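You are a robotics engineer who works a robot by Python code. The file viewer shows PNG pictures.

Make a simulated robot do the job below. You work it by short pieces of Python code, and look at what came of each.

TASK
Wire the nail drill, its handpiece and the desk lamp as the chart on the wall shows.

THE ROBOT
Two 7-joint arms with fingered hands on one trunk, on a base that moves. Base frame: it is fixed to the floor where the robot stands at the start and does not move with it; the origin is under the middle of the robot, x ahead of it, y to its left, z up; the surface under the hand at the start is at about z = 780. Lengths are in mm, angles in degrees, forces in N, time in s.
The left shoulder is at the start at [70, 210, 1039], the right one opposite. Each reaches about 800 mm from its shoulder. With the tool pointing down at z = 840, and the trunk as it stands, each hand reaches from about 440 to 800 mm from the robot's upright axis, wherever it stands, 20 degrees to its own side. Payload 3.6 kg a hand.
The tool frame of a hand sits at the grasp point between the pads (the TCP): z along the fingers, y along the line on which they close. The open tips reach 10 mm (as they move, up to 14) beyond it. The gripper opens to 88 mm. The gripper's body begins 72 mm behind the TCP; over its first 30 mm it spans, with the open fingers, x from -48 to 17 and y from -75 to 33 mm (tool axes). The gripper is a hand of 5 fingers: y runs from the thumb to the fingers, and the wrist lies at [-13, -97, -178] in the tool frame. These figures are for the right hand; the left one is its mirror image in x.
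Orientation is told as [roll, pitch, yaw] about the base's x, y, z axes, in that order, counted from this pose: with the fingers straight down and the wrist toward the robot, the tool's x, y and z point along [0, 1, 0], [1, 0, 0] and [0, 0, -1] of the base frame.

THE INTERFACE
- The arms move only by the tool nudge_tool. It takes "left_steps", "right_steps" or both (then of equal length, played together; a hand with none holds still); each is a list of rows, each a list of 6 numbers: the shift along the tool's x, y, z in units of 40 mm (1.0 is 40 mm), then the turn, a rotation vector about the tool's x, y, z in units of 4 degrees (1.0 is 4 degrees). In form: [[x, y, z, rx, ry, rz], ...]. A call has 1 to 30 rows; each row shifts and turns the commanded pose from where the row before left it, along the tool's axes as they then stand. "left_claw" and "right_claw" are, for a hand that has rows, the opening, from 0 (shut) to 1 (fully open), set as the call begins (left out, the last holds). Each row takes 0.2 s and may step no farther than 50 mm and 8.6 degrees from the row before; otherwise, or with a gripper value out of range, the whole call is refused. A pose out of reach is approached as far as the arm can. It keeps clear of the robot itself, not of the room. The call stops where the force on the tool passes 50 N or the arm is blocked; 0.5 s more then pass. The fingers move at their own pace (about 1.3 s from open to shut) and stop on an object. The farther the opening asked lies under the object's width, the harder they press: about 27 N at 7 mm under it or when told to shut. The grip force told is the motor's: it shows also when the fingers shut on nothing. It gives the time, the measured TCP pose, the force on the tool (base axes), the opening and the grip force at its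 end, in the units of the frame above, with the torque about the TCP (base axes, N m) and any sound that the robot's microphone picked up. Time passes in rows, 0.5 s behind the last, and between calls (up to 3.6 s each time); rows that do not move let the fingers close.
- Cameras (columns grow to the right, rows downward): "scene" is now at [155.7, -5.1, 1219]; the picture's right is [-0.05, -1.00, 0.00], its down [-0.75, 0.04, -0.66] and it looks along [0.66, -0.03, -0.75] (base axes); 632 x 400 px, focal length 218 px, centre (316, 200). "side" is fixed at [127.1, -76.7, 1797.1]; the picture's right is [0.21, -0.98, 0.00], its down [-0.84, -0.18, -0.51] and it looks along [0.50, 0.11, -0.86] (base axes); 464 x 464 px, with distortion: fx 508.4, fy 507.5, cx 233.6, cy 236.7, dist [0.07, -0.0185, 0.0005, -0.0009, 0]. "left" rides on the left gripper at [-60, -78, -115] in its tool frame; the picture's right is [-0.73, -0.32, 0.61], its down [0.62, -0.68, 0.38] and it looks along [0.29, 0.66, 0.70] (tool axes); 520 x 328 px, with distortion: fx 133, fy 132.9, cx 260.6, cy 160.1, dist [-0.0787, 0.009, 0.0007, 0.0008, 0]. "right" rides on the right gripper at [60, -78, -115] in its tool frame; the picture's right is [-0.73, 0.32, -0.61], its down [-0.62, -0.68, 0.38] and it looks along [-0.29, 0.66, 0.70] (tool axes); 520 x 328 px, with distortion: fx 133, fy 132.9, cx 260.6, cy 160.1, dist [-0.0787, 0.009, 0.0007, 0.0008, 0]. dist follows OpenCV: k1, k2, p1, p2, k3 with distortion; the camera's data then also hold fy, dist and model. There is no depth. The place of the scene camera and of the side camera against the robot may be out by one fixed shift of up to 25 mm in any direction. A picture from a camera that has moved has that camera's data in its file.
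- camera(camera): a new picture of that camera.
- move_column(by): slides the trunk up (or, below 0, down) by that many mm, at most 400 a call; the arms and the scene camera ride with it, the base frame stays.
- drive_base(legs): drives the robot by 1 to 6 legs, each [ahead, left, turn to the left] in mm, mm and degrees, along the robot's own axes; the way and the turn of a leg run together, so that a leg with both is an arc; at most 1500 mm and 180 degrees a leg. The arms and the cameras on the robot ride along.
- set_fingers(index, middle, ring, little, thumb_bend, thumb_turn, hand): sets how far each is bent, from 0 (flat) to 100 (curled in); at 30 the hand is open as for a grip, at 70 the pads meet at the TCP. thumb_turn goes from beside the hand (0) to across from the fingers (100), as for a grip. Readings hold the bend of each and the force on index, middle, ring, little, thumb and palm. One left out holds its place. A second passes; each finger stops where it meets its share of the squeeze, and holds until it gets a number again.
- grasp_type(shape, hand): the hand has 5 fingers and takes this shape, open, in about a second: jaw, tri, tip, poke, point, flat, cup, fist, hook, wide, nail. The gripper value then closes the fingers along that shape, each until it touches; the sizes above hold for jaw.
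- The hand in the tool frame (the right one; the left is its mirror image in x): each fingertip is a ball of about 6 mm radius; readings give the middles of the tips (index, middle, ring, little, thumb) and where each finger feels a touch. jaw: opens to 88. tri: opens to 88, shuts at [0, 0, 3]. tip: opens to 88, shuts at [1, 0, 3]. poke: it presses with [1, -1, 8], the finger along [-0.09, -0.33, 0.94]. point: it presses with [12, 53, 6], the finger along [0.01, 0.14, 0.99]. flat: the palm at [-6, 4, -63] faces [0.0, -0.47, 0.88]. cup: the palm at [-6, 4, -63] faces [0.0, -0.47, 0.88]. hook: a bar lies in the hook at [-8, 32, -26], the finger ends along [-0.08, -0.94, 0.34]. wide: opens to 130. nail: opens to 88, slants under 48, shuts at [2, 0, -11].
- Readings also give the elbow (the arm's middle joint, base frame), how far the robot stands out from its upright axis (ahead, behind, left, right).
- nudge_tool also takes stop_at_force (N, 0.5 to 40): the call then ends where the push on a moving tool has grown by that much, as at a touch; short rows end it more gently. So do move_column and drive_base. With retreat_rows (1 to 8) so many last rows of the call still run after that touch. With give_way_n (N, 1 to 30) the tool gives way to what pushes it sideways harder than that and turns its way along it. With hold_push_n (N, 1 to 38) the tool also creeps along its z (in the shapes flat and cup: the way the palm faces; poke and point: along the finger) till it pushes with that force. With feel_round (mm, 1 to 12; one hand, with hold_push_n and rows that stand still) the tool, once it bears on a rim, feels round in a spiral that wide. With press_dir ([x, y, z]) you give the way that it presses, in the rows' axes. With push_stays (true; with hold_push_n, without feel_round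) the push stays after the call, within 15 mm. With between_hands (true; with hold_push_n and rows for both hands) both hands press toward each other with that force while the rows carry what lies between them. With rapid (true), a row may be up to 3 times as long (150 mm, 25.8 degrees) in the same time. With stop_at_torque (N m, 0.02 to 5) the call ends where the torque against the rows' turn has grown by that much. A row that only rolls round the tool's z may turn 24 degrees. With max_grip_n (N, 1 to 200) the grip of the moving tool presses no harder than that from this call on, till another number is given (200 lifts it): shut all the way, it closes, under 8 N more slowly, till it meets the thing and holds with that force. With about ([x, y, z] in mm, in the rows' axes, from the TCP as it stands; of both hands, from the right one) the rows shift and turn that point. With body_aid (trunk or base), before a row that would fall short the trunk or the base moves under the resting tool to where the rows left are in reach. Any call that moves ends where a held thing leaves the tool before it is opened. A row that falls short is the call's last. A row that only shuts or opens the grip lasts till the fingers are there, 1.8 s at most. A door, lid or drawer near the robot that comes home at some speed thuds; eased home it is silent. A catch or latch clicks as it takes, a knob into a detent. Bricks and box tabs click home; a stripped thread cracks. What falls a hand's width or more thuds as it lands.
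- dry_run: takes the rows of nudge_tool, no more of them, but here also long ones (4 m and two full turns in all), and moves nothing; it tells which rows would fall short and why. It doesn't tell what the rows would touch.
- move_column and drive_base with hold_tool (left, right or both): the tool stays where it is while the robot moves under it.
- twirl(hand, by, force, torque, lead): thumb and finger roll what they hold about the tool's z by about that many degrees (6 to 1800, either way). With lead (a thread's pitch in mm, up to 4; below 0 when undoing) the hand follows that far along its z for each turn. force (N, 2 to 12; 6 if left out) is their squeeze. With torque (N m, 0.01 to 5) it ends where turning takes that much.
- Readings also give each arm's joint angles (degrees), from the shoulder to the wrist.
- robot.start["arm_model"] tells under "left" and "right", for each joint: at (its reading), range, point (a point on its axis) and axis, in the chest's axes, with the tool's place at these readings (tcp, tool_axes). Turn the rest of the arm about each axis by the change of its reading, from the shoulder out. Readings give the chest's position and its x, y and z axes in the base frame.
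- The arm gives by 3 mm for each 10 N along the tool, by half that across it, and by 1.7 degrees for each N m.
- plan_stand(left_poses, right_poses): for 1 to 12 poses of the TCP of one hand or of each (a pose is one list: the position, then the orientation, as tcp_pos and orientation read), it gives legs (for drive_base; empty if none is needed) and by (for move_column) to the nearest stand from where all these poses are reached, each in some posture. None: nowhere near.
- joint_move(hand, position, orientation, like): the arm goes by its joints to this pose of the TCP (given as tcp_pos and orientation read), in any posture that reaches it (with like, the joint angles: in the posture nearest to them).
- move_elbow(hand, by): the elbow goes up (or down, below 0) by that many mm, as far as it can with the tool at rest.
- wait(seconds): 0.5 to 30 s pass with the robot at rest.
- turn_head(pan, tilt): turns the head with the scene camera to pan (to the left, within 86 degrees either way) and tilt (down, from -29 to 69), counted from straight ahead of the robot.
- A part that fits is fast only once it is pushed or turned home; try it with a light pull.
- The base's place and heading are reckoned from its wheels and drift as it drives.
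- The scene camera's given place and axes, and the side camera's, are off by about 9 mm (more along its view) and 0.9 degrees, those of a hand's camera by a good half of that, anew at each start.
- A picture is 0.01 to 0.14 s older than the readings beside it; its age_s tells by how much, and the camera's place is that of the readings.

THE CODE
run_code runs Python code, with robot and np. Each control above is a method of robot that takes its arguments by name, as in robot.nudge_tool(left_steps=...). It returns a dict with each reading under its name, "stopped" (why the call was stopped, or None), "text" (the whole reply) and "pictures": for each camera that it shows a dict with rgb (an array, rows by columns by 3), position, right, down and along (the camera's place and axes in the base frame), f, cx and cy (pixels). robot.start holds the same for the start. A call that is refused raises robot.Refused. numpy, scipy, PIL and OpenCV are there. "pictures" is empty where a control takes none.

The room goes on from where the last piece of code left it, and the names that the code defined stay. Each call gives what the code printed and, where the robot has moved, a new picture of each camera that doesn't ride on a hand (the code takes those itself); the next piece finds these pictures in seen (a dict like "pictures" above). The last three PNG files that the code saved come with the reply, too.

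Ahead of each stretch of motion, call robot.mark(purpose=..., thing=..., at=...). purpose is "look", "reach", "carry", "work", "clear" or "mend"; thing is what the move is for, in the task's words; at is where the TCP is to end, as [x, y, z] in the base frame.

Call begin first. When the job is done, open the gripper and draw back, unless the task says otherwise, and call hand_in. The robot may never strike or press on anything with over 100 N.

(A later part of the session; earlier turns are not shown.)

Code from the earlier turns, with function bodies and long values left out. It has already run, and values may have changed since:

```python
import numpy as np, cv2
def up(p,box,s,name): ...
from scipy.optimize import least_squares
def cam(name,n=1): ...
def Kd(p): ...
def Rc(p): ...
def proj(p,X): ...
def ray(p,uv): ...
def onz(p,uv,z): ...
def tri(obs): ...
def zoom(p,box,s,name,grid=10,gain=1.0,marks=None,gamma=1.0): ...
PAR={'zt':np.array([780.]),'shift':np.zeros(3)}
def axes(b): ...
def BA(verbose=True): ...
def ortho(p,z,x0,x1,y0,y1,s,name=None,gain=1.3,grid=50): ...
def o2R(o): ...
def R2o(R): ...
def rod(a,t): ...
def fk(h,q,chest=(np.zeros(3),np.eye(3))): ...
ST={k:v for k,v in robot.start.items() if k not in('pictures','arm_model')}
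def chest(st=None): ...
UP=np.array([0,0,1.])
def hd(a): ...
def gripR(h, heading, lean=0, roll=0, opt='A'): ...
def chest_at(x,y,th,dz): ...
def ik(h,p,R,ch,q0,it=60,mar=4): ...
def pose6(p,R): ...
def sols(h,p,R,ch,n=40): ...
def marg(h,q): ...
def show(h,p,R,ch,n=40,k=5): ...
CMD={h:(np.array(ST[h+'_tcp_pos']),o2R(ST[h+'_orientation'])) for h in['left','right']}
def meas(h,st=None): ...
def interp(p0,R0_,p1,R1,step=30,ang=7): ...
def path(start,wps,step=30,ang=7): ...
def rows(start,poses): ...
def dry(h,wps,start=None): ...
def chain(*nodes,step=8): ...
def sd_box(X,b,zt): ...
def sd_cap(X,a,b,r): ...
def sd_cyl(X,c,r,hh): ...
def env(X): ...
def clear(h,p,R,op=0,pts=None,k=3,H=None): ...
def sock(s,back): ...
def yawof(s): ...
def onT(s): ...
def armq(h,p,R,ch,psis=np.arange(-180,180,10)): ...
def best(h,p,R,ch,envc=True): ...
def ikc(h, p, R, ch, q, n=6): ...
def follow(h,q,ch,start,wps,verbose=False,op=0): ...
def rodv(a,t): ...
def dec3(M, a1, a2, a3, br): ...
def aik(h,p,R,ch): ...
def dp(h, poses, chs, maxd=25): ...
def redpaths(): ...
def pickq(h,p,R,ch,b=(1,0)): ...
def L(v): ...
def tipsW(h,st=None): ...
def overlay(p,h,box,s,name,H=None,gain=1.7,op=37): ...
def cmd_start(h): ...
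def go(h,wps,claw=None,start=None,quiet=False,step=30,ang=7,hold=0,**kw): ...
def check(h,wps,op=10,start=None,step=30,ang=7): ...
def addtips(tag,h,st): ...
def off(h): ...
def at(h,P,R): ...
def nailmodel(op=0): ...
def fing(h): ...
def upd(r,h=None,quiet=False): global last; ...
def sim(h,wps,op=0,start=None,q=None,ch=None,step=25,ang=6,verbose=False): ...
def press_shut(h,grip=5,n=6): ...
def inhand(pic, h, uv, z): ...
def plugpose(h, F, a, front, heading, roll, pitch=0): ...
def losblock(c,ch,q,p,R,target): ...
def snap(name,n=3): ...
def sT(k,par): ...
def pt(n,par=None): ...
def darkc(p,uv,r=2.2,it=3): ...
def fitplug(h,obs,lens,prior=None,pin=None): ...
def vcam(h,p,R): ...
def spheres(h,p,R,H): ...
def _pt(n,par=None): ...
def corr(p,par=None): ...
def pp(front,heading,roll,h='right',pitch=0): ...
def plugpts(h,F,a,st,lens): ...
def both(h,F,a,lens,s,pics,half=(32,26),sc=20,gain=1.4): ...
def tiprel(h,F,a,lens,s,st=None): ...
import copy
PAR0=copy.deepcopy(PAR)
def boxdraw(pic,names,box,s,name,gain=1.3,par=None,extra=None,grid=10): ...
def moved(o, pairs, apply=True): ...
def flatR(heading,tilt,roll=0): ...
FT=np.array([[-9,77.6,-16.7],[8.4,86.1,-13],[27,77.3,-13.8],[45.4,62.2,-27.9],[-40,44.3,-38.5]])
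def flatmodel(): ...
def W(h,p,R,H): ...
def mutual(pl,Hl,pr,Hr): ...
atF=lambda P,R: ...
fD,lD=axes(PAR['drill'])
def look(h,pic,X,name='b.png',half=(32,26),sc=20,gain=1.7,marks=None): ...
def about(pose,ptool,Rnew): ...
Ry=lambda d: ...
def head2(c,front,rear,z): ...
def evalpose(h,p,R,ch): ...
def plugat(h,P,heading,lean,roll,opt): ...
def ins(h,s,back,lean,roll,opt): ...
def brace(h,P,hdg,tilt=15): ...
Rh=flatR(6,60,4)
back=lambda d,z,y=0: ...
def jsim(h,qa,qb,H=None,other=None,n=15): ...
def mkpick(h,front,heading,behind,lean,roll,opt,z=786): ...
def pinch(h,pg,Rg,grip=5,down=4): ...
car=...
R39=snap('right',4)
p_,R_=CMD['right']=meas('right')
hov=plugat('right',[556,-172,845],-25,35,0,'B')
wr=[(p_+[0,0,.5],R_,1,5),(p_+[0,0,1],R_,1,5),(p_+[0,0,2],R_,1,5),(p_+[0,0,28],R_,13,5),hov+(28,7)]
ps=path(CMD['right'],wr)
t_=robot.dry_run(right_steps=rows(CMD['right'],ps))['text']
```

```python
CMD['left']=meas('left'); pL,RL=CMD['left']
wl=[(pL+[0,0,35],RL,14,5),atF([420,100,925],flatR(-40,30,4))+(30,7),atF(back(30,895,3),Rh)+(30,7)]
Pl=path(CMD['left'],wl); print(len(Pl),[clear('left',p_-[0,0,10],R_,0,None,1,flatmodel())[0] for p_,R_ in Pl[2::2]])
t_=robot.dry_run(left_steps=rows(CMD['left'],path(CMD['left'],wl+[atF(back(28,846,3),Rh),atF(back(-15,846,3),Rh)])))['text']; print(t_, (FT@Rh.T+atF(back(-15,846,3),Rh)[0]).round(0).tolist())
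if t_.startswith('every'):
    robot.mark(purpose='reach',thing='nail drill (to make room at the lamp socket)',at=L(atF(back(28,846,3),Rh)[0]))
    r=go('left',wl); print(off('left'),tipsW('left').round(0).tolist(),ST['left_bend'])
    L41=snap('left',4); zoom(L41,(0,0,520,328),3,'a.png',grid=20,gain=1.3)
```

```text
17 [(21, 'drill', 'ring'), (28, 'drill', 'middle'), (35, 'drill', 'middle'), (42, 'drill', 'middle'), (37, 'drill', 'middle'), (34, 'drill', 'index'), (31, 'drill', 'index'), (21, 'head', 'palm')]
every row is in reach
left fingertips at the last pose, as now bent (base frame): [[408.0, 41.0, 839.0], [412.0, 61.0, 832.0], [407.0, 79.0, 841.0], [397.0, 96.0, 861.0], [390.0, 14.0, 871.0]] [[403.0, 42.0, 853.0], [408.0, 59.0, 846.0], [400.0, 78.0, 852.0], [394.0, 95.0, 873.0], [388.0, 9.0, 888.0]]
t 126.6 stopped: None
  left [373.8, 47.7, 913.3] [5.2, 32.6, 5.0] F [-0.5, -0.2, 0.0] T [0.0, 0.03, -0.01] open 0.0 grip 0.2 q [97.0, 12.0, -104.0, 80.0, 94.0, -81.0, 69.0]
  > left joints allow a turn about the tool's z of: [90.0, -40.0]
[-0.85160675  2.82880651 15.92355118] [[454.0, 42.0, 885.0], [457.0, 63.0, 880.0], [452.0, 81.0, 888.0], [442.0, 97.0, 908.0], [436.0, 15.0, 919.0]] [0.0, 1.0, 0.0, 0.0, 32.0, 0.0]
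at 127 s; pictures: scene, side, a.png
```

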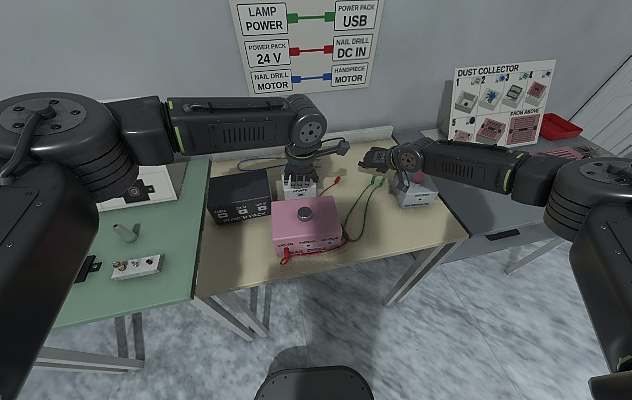

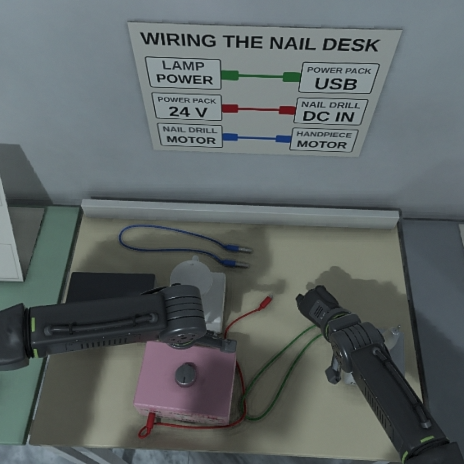

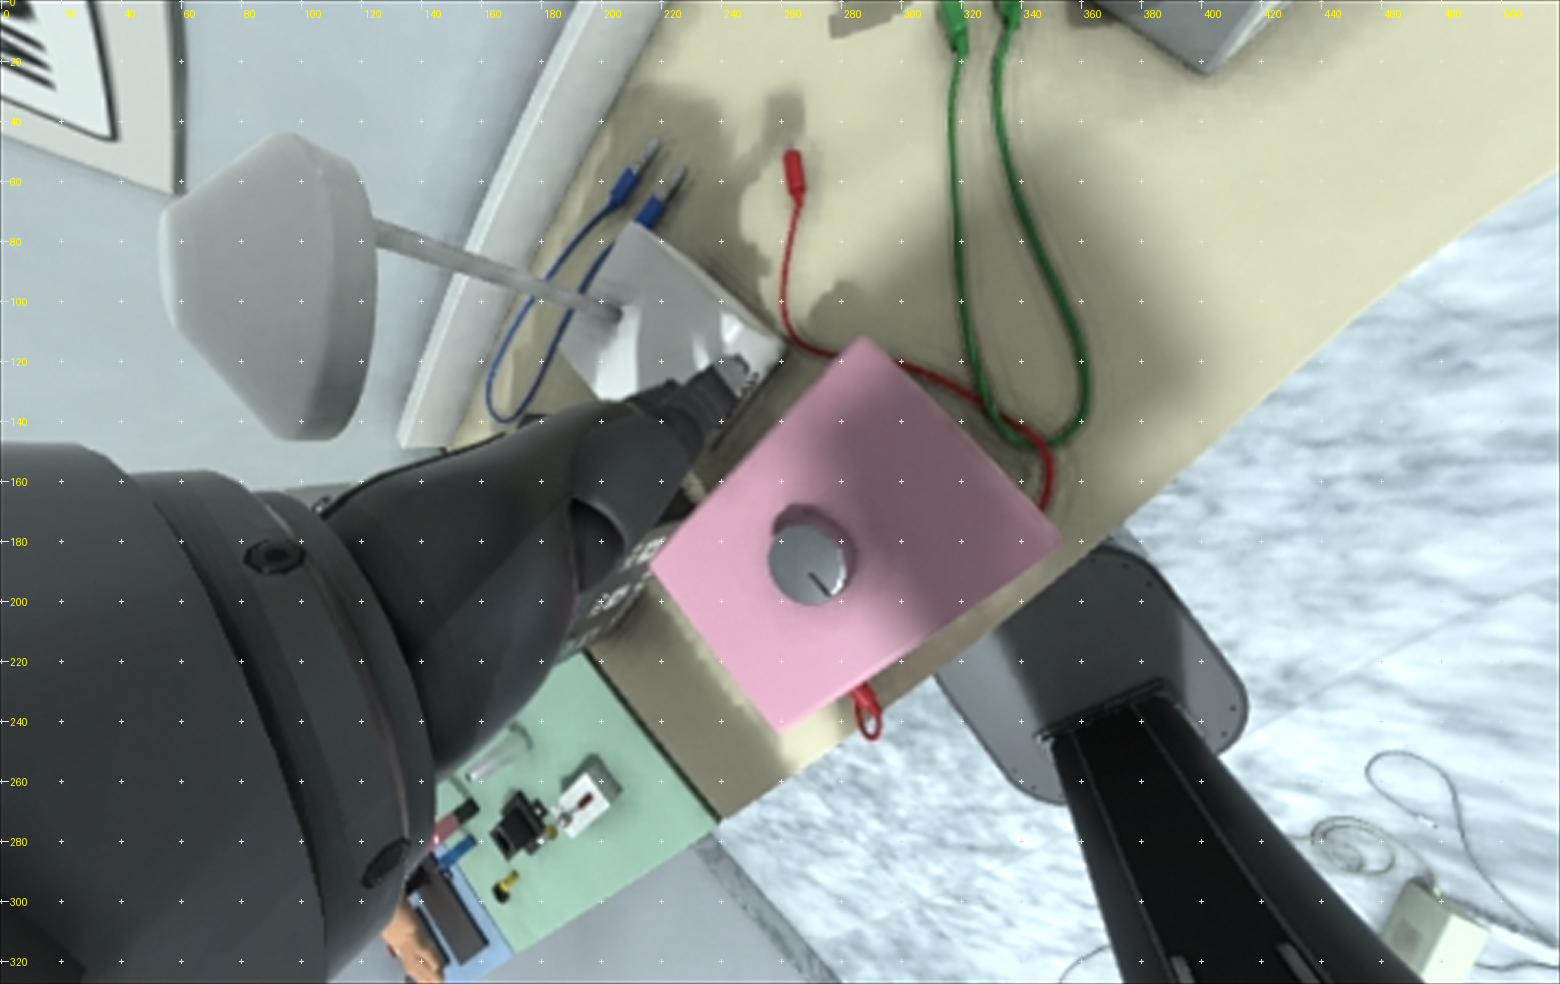

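```python
cL=corr(L41); f_,l_=axes(PAR['lamp'])
for zb,rr in((985,39),(992,39),(1000,39),(1016,39),(1030,15)):
    X=[np.r_[PAR['lamp'][:2],zb]+f_*10+hd(a)*rr for a in(0,90,180,270)]; print(zb,proj(cL,X).round(0).tolist())
CMD['left']=meas('left'); FT0=np.array(ST['left_fingertips']); atF0=lambda P,R:(np.array(P,float)-R@FT0[1],R)
Rh2=flatR(9,60,4)
w1=[atF0(back(27,847,2),Rh)+(11,5)]; w2=[atF0(back(-10,847,-4),Rh2)+(4,2)]
print(robot.dry_run(left_steps=rows(CMD['left'],path(CMD['left'],w1+w2)))['text'])
r=go('left',w1); print(tipsW('left').round(0).tolist(),ST['left_finger forces'])
robot.mark(purpose='work',thing='nail drill (draw it nearer, to make room at the lamp socket)',at=L(w2[0][0]))
r=go('left',w2,stop_at_force=22); print(tipsW('left').round(0).tolist(),ST['left_finger forces'])
L42=snap('left',4); boxdraw(L42,['drill','lamp'],(180,60,420,290),5,'a.png')
```

```text
985 [[121.0, 81.0], [121.0, 138.0], [149.0, 142.0], [151.0, 71.0]]
992 [[112.0, 78.0], [112.0, 138.0], [139.0, 142.0], [141.0, 67.0]]
1000 [[100.0, 75.0], [101.0, 137.0], [127.0, 142.0], [128.0, 62.0]]
1016 [[70.0, 65.0], [76.0, 137.0], [97.0, 142.0], [95.0, 48.0]]
1030 [[39.0, 76.0], [45.0, 111.0], [52.0, 110.0], [46.0, 70.0]]
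every row is in reach
left fingertips at the last pose, as now bent (base frame): [[410.0, 33.0, 854.0], [413.0, 53.0, 847.0], [408.0, 71.0, 855.0], [396.0, 88.0, 874.0], [394.0, 7.0, 887.0]]
t 128.0 stopped: None
  left [365.1, 48.6, 880.1] [2.4, 32.0, 3.8] F [0.6, -0.6, 0.2] T [0.0, 0.0, -0.03] open 0.0 grip 0.1 q [99.0, 12.0, -113.0, 84.0, 96.0, -71.0, 72.0]
  > left joints allow a turn about the tool's z of: [100.0, -40.0]
[[446.0, 43.0, 854.0], [449.0, 63.0, 847.0], [444.0, 81.0, 854.0], [433.0, 98.0, 874.0], [428.0, 17.0, 887.0]] [0.0, 0.0, 0.0, 0.0, 0.1, 0.0]
t 130.7 stopped: None
  left [333.6, 35.6, 880.7] [2.4, 31.4, 6.5] F [9.0, 0.5, 0.8] T [0.06, -0.21, -0.01] open 80.6 grip 0.0 q [102.0, 12.0, -114.0, 92.0, 95.0, -70.0, 82.0]
  > left joints allow a turn about the tool's z of: [110.0, -50.0]
[[414.0, 34.0, 855.0], [417.0, 53.0, 850.0], [413.0, 71.0, 857.0], [398.0, 88.0, 875.0], [397.0, 7.0, 887.0]] [5.7, 1.8, 2.1, 0.0, 0.1, 0.1]
at 131 s; pictures: scene, side, a.png
```

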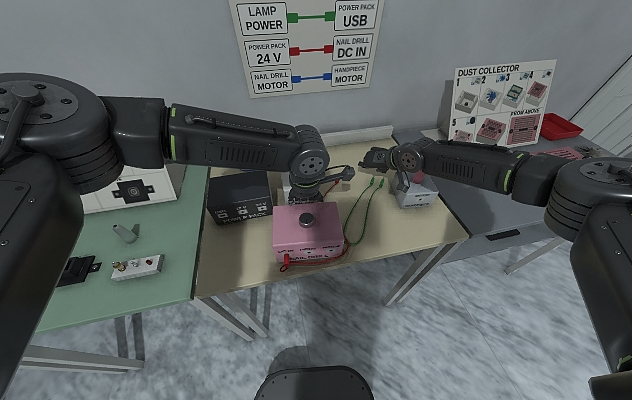

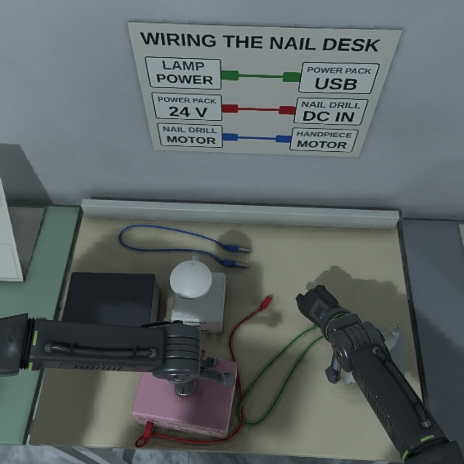

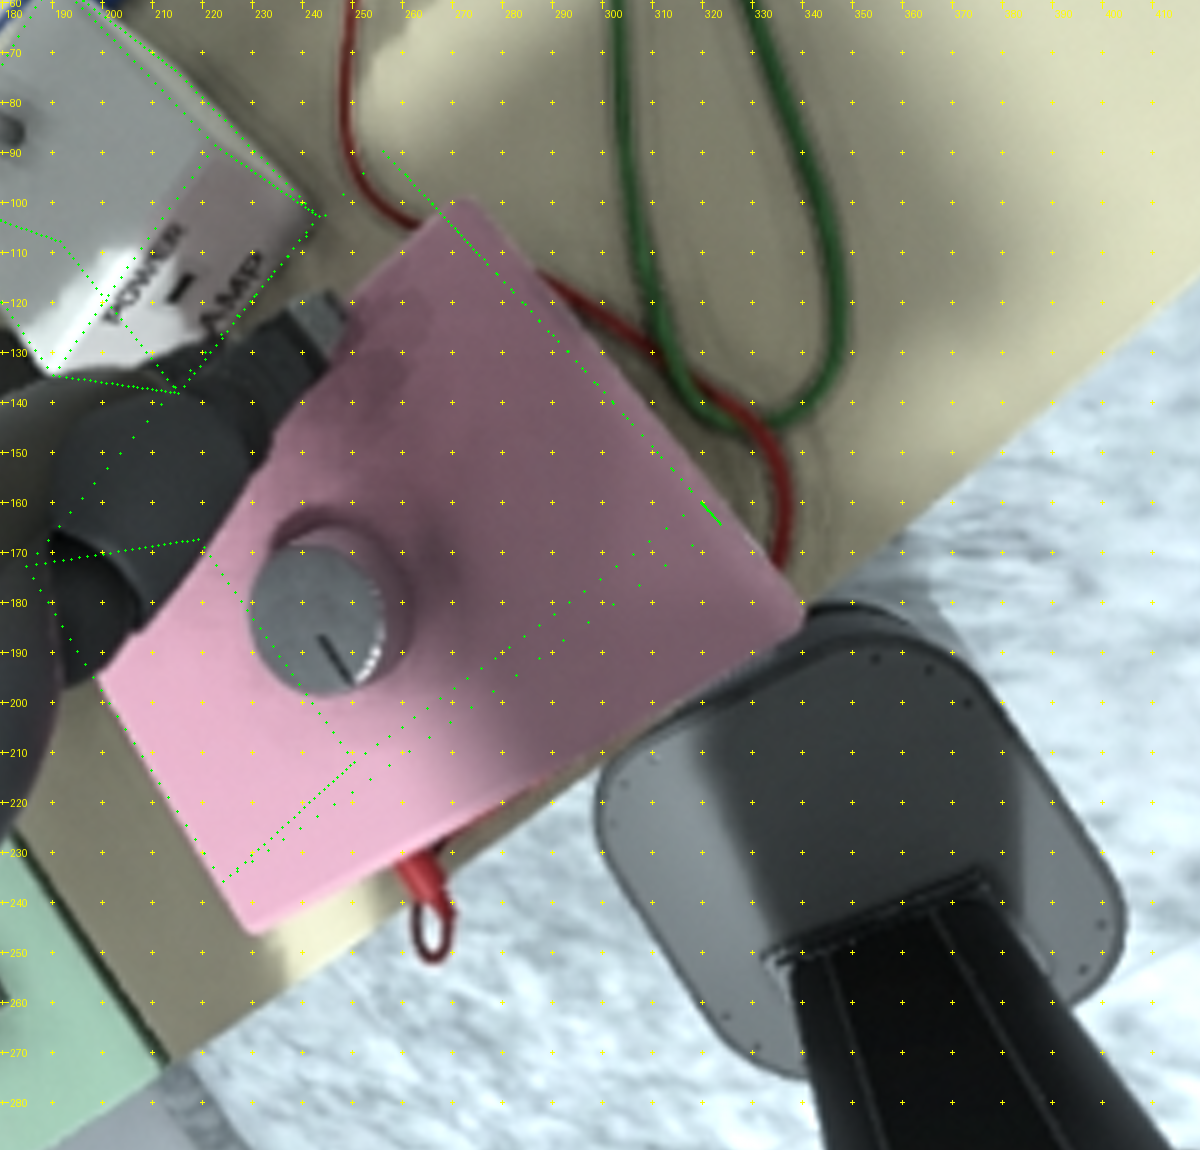

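```python
PARb=copy.deepcopy(PAR)
def fitbox(o,obs,apply=True):
    def f(x):
        par=dict(PAR); par[o]=np.r_[x,PAR[o][3:]]
        return np.concatenate([(proj(corr(pic),[pt(o+n,par)])[0]-uv[:2])/(uv[2] if len(uv)>2 else 1) for pic,d in obs for n,uv in d.items()])
    s=least_squares(f,PAR[o][:3]); print(o,s.x.round(1),'res',s.fun.round(1))
    if apply: PAR[o]=np.r_[s.x,PAR[o][3:]]
    return s.x
fitbox('drill',[(L41,{'.tBR':(287.3,111.5),'.tFR':(353.7,179),'.tFL':(259,244),'.tBL':(215.7,188)})],False)
fitbox('drill',[(L42,{'.tBR':(274,98.5),'.tFR':(340.7,183),'.tFL':(229.7,247),'.tBL':(198,195)})])
def ctr(b): return b[:2]+axes(b)[0][:2]*b[4]/2
def gap():
    f,l=axes(PAR['drill']); fl=axes(PAR['lamp'])[0]; return (pt('lamp:pw')-pt('drill.tBL'))@f/(f@fl)
print('moved from start',(ctr(PAR['drill'])-ctr(PAR0['drill'])).round(1),'gap',gap(),[pt('drill.t'+k).round(0)[:2].tolist() for k in('FL','BL','BR','FR')])
for lean in(20,25,30,35):
    for bk in(33,22): print(lean,bk,clear('right',*ins('right','lamp:pw',bk,lean,0,'B'),0,None,3))
```

```text
drill [305.3  45.5   5.1] res [-0.7  0.5 -0.3  0.5  0.7 -1.   1.4 -0.6]
drill [281.3  42.6   5.4] res [-3.5  4.2  1.8  0.3  5.6  3.8 -4.8 -9.9]
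moved from start [-20.6  -3.8] gap 81.84780681244261 [[273.0, 126.0], [389.0, 137.0], [405.0, -30.0], [289.0, -41.0]]
20 33 [(7, 'lamp', 'little'), (13, 'drill', 'palm'), (43, 'head', 'flange')]
20 22 [(1, 'lamp', 'ring'), (23, 'drill', 'cam'), (37, 'head', 'flange')]
25 33 [(8, 'drill', 'palm'), (10, 'lamp', 'little'), (43, 'knob', 'palm')]
25 22 [(3, 'lamp', 'ring'), (14, 'drill', 'cam'), (42, 'pack', 'index')]
30 33 [(3, 'drill', 'palm'), (14, 'lamp', 'little'), (37, 'knob', 'palm')]
30 22 [(5, 'drill', 'cam'), (5, 'lamp', 'ring'), (42, 'pack', 'index')]
35 33 [(-4, 'drill', 'cam'), (18, 'lamp', 'little'), (31, 'knob', 'palm')]
35 22 [(-4, 'drill', 'cam'), (8, 'lamp', 'ring'), (42, 'knob', 'palm')]
at 131 s; pictures: none, as the robot has not moved
```

```python
def cornersT(x):
    b=np.r_[x[:3],PAR['drill'][3:]]; par=dict(PAR); par['drill']=b; f,l=axes(b); o=np.r_[b[:2],PAR['zt'][0]]; Rt=rod(l,-np.radians(x[3]))
    return {k:o+Rt@(pt('drill.'+k,par)-o) for k in('tBR','tFR','tFL','tBL','bBL')}
ob={'tBR':(274,98.5),'tFR':(340.7,183),'tFL':(229.7,247),'tBL':(198,195)}
s=least_squares(lambda x:np.concatenate([proj(corr(L42),[cornersT(x)[k]])[0]-ob[k] for k in ob]),[281,42,5,0]); print(s.x.round(1),s.fun.round(1),cornersT(s.x))
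S42=snap('scene',4); D42=snap('side',4); boxdraw(S42,['drill'],(255,185,365,285),10,'a.png'); boxdraw(D42,['drill'],(120,340,260,455),8,'b.png')
```

```text
[279.7  42.6   5.5  -1.3] [ -3.3   4.9   1.3  -0.1   5.5   3.7  -3.6 -10.2] {'tBR': array([405.50043536, -29.32572936, 864.44163354]), 'tFR': array([289.68907344, -40.49800187, 867.05863234]), 'tFL': array([273.62375025, 126.03454162, 867.05863234]), 'tBL': array([389.43511217, 137.20681413, 864.44163354]), 'bBL': array([387.49082273, 137.01924936, 777.59928052])}
at 131 s; pictures: a.png, b.png
```

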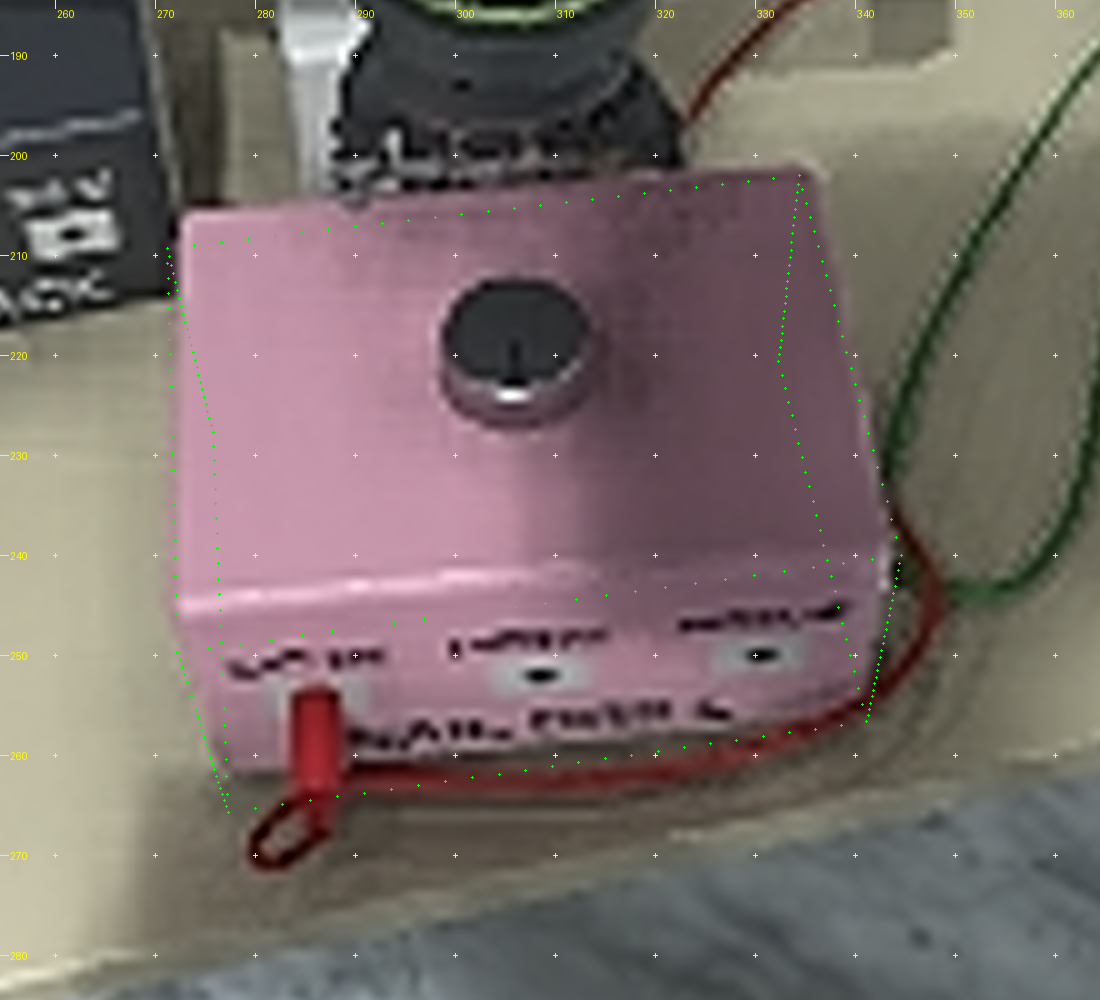

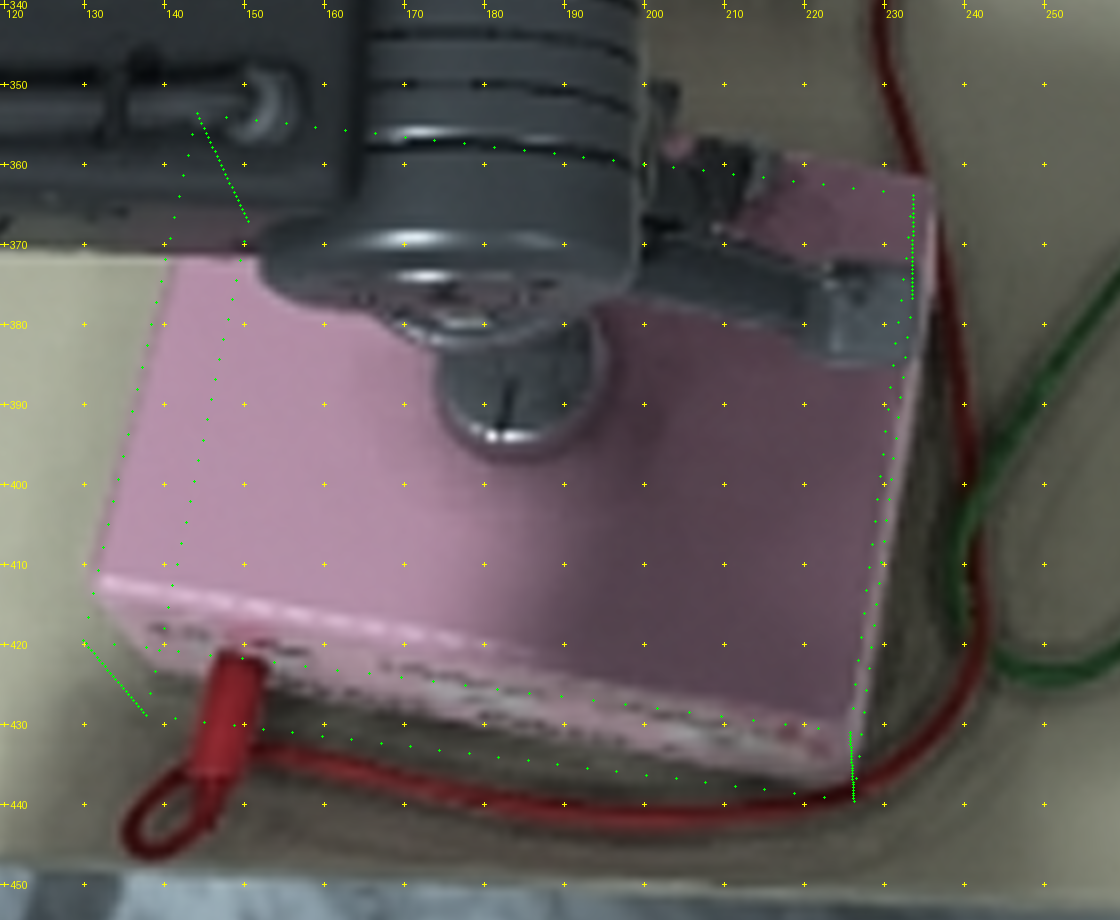

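```python
fitbox('drill',[(L42,{'.tBR':(274,98.5),'.tFR':(340.7,183),'.tFL':(229.7,247)}),(S42,{'.tBL':(272.5,205.8,.6),'.tBR':(336,201,.6),'.bFL':(277,262,.6),':ped':(308.4,251.9,.4),':mot':(330.6,249.8,.4)}),(D42,{'.tBR':(236.3,362.3,.6),'.tFL':(130.7,412.5,.7),'.bFR':(226.3,437.7,.7)})])
print('moved from start',(ctr(PAR['drill'])-ctr(PAR0['drill'])).round(1),'gap',gap(),[pt('drill.t'+k).round(0)[:2].tolist() for k in('FL','BL','BR','FR')])
```

```text
drill [288.   44.4   2.5] res [-1.9 -0.2 -1.1 -1.1  0.7 -2.6  0.9  0.1 -0.1  0.2 -0.4 -0.4  0.3  1.2  0.6  1.4  0.   0.9  0.1  0.4 -0.8  0.5]
moved from start [-13.7  -4.9] gap 74.94545669760743 [[284.0, 128.0], [401.0, 133.0], [408.0, -34.0], [292.0, -39.0]]
at 131 s; pictures: none, as the robot has not moved
```

```python
p_,R_=CMD['left']; piv=tipsW('left')[0]-fD*8; Rz=rod(UP,np.radians(9))
w=[(piv+Rz@(p_-piv)-hd(8)*10,Rz@R_,3,3)]
print(robot.dry_run(left_steps=rows(CMD['left'],path(CMD['left'],w)))['text'])
r=go('left',w,stop_at_force=15); print(tipsW('left').round(0).tolist(),ST['left_finger forces'])
S43=snap('scene',4); D43=snap('side',4); boxdraw(S43,['drill'],(255,185,365,285),10,'a.png'); boxdraw(D43,['drill'],(120,345,260,460),8,'b.png')
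```

```text
every row is in reach
left fingertips at the last pose, as now bent (base frame): [[401.0, 33.0, 855.0], [399.0, 52.0, 847.0], [393.0, 69.0, 855.0], [377.0, 84.0, 874.0], [389.0, 4.0, 887.0]]
t 132.8 stopped: None
  left [323.2, 22.9, 879.6] [2.5, 31.0, 15.4] F [8.9, 1.3, 2.9] T [0.11, -0.26, -0.25] open 80.6 grip 0.1 q [102.0, 10.0, -114.0, 93.0, 95.0, -70.0, 94.0]
  > left joints allow a turn about the tool's z of: [120.0, -50.0]
[[400.0, 34.0, 855.0], [401.0, 53.0, 848.0], [397.0, 71.0, 857.0], [379.0, 84.0, 874.0], [390.0, 5.0, 886.0]] [0.9, 0.0, 8.2, 0.0, 0.0, 0.0]
at 133 s; pictures: scene, side, a.png, b.png
```

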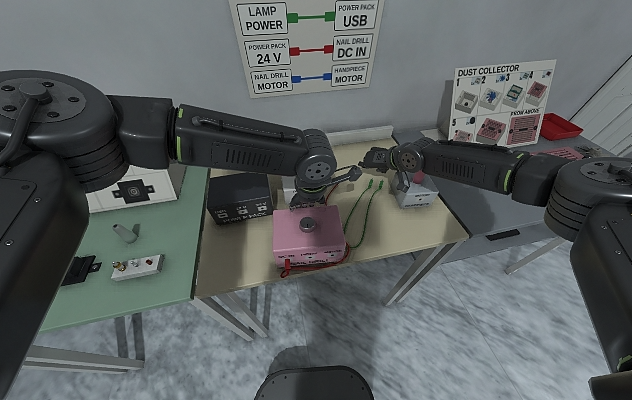

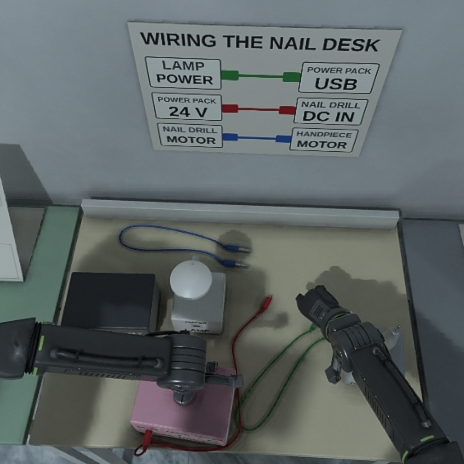

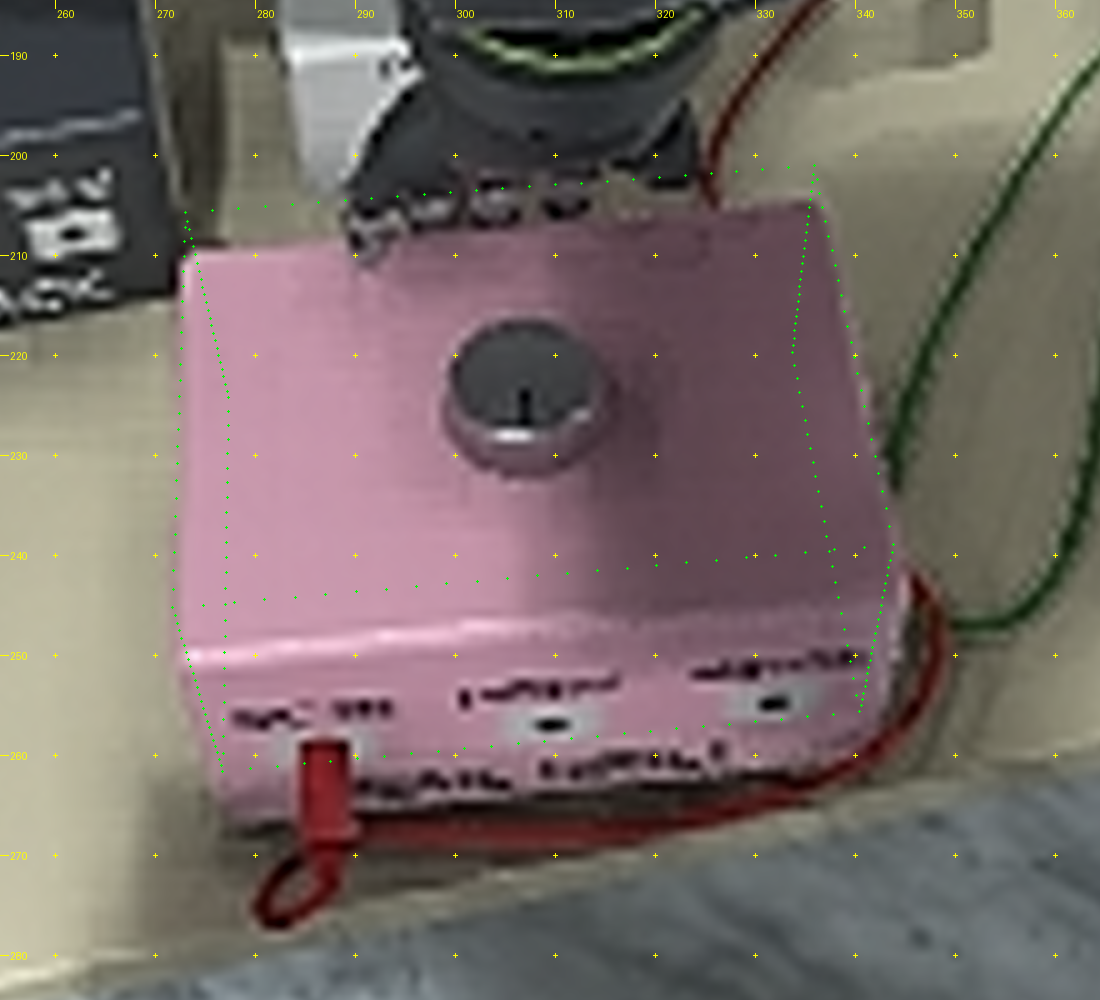

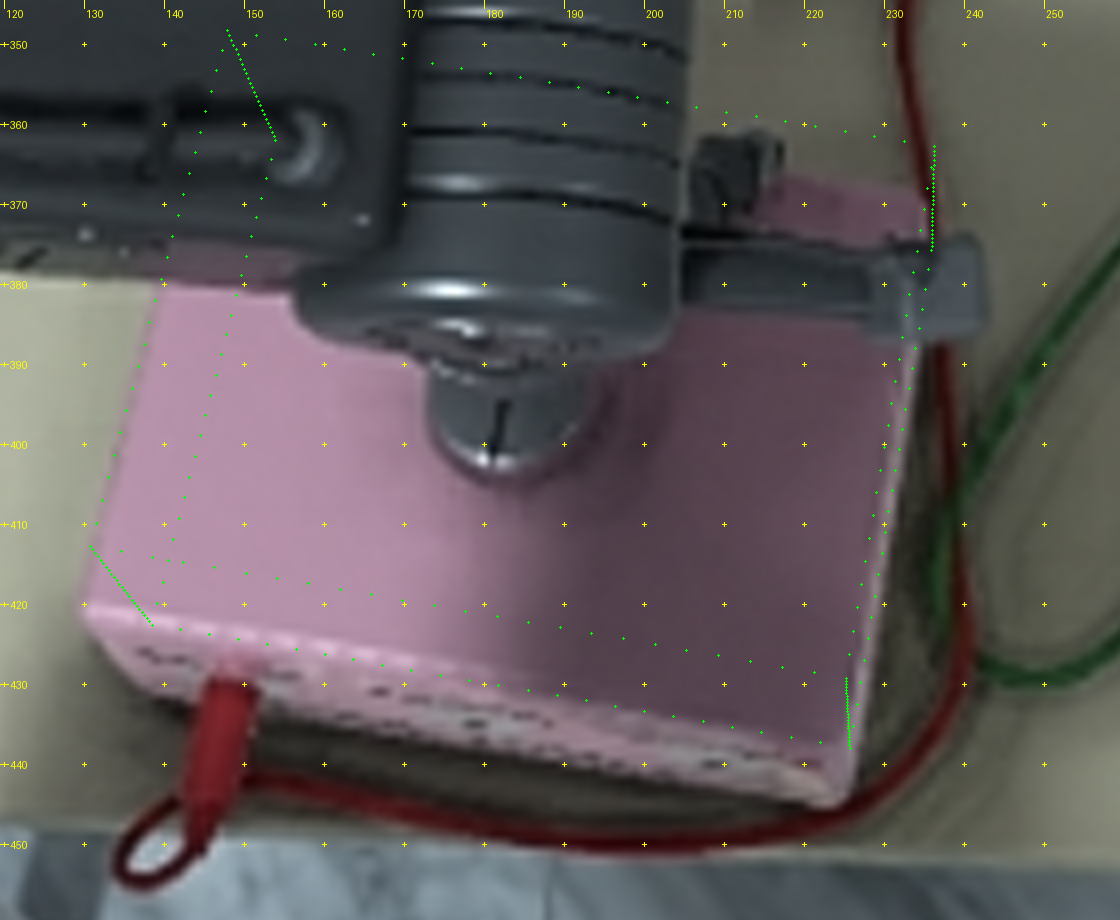

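```python
fitbox('drill',[(S43,{'.tBL':(272.5,209.6,.6),'.tBR':(336.7,204.3,.6),'.bFL':(277,267.3,.6),':ped':(309.7,256.9,.4),':mot':(331.8,254.8,.4)}),(D43,{'.tBR':(235.3,368.8,.6),'.tFL':(129,420.7,.7),'.bFR':(225.2,445.5,.7)})])
print('moved from start',(ctr(PAR['drill'])-ctr(PAR0['drill'])).round(1),'gap',gap(),[pt('drill.t'+k).round(0)[:2].tolist() for k in('FL','BL','BR','FR')])
def los(C,X,S):
    d=X-C; t=np.clip((S[:,:3]-C)@d/(d@d),0,1); a=(np.linalg.norm(C+t[:,None]*d-S[:,:3],axis=1)-S[:,3]).min()
    P=C+np.linspace(0,0.9,40)[:,None]*d; e=min(v.min() for v in env(P).values()); return round(min(a,e))
for lean in(25,30):
    for bk in(33,22): print(lean,bk,clear('right',*ins('right','lamp:pw',bk,lean,0,'B'),0,None,3))
pi_=ins('right','lamp:pw',32,27,0,'B'); pi2=ins('right','lamp:pw',21,27,0,'B'); SR=W('right',*pi_,nailmodel())[0]; out=[]
for x in(515,530):
  for y in(75,90):
    for hdg in(-60,-70,-80,-90):
      for tilt in(22,30):
        pl=brace('left',[x,y,852],hdg,tilt); C=vcam('left',*pl); S=np.vstack([SR,[s_ for s_,n in zip(*W('left',*pl,flatmodel())) if n not in('cam','flange','wrist')]])
        cl=[c for c in clear('left',pl[0]-[0,0,12],pl[1],0,None,4,flatmodel()) if c[1]!='lamp'][0]
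        print(x,y,hdg,tilt,C['position'].round(0),[los(C['position'],sock('lamp:pw',b),S) for b in(0,4,11,20)],cl,mutual(pl,flatmodel(),pi2,nailmodel())[0],round(evalpose('left',*pl,chest())[0].max()))
```

```text
drill [275.3  42.8   3.1] res [ 0.6  0.5 -0.3  0.3  0.2 -1.1 -0.8  0.2  0.4 -0.3 -0.3  0.6  0.2  0.6 -0.  -0.8]
moved from start [-26.4  -5.9] gap 87.8044456110328 [[271.0, 126.0], [387.0, 133.0], [396.0, -34.0], [280.0, -41.0]]
25 33 [(10, 'lamp', 'little'), (13, 'drill', 'palm'), (44, 'pack', 'index')]
25 22 [(3, 'lamp', 'ring'), (14, 'drill', 'cam'), (42, 'pack', 'index')]
30 33 [(5, 'drill', 'cam'), (14, 'lamp', 'little'), (43, 'knob', 'palm')]
30 22 [(5, 'drill', 'cam'), (5, 'lamp', 'ring'), (42, 'pack', 'index')]
515 75 -60 22 [367. 193. 932.] [4, 3, -1, -4] (11, 'pack', 'thumb') -4 49
515 75 -60 30 [374. 182. 955.] [0, -1, 0, -5] (21, 'stem', 'ring') -9 42
515 75 -70 22 [390. 217. 932.] [8, 6, 4, -3] (8, 'pack', 'thumb') 5 43
515 75 -70 30 [394. 205. 955.] [5, 3, 1, -1] (18, 'stem', 'ring') 2 38
515 75 -80 22 [416. 236. 932.] [6, 8, 7, 2] (5, 'pack', 'thumb') 8 34
515 75 -80 30 [419. 224. 955.] [6, 7, 3, 3] (15, 'stem', 'ring') 7 32
515 75 -90 22 [446. 251. 932.] [3, 6, 7, 7] (3, 'pack', 'thumb') 10 18
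515 75 -90 30 [446. 238. 955.] [3, 4, 5, 3] (12, 'stem', 'ring') 10 20
515 90 -60 22 [367. 208. 932.] [5, 4, 0, -6] (6, 'pack', 'little') 9 48
515 90 -60 30 [374. 197. 955.] [2, 1, 1, -4] (15, 'pack', 'little') 6 41
515 90 -70 22 [390. 232. 932.] [6, 7, 5, -2] (2, 'pack', 'thumb') 14 42
515 90 -70 30 [394. 220. 955.] [4, 4, 2, -1] (14, 'pack', 'thumb') 13 38
515 90 -80 22 [416. 251. 932.] [4, 5, 7, 3] (-1, 'pack', 'thumb') 17 33
515 90 -80 30 [419. 239. 955.] [1, 2, 4, 3] (9, 'pack', 'thumb') 16 31
515 90 -90 22 [446. 266. 932.] [1, 2, 4, 6] (-4, 'pack', 'thumb') 20 17
515 90 -90 30 [446. 253. 955.] [-2, -1, 2, 4] (5, 'pack', 'thumb') 19 19
530 75 -60 22 [382. 193. 932.] [4, 3, 2, -4] (10, 'stem', 'ring') -2 48
530 75 -60 30 [389. 182. 955.] [2, 0, -1, -2] (10, 'stem', 'ring') -1 41
530 75 -70 22 [405. 217. 932.] [7, 7, 5, 0] (7, 'stem', 'ring') 9 41
530 75 -70 30 [409. 205. 955.] [7, 4, 1, 1] (7, 'stem', 'ring') 8 37
530 75 -80 22 [431. 236. 932.] [4, 8, 7, 5] (3, 'stem', 'ring') 20 31
530 75 -80 30 [434. 224. 955.] [4, 8, 4, 2] (3, 'stem', 'ring') 19 29
530 75 -90 22 [461. 251. 932.] [0, 3, 8, 7] (0, 'stem', 'ring') 24 -99
530 75 -90 30 [461. 238. 955.] [1, 4, 7, 3] (0, 'stem', 'ring') 23 11
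530 90 -60 22 [382. 208. 932.] [6, 5, 2, -5] (8, 'pack', 'thumb') 11 47
530 90 -60 30 [389. 197. 955.] [3, 1, 0, -2] (17, 'pack', 'little') 10 41
530 90 -70 22 [405. 232. 932.] [7, 8, 6, 0] (3, 'pack', 'thumb') 22 41
530 90 -70 30 [409. 220. 955.] [7, 6, 2, 1] (15, 'pack', 'thumb') 21 36
530 90 -80 22 [431. 251. 932.] [4, 8, 8, 5] (0, 'pack', 'thumb') 28 30
530 90 -80 30 [434. 239. 955.] [4, 8, 5, 3] (10, 'pack', 'thumb') 27 29
530 90 -90 22 [461. 266. 932.] [0, 3, 6, 6] (-2, 'pack', 'thumb') 31 -99
530 90 -90 30 [461. 253. 955.] [1, 4, 8, 4] (7, 'pack', 'thumb') 30 11
at 133 s; pictures: none, as the robot has not moved
```

```python
R43=snap('right',5); L43=snap('left',4)
c=corr(R43); u=proj(c,[[545,-190,785]])[0].astype(int); print(u); zoom(R43,(u[0]-32,u[1]-35,u[0]+32,u[1]+35),18,'a.png',grid=5,gain=1.6)
ortho(corr(D43),782,280,720,-330,60,2.6,'b.png')
c=corr(S43); u=proj(c,[[545,-190,785]])[0].astype(int); zoom(S43,(u[0]-20,u[1]-16,u[0]+20,u[1]+16),28,'c.png',grid=5,gain=1.4)
```

```text
[208 187]
at 133 s; pictures: a.png, b.png, c.png
```

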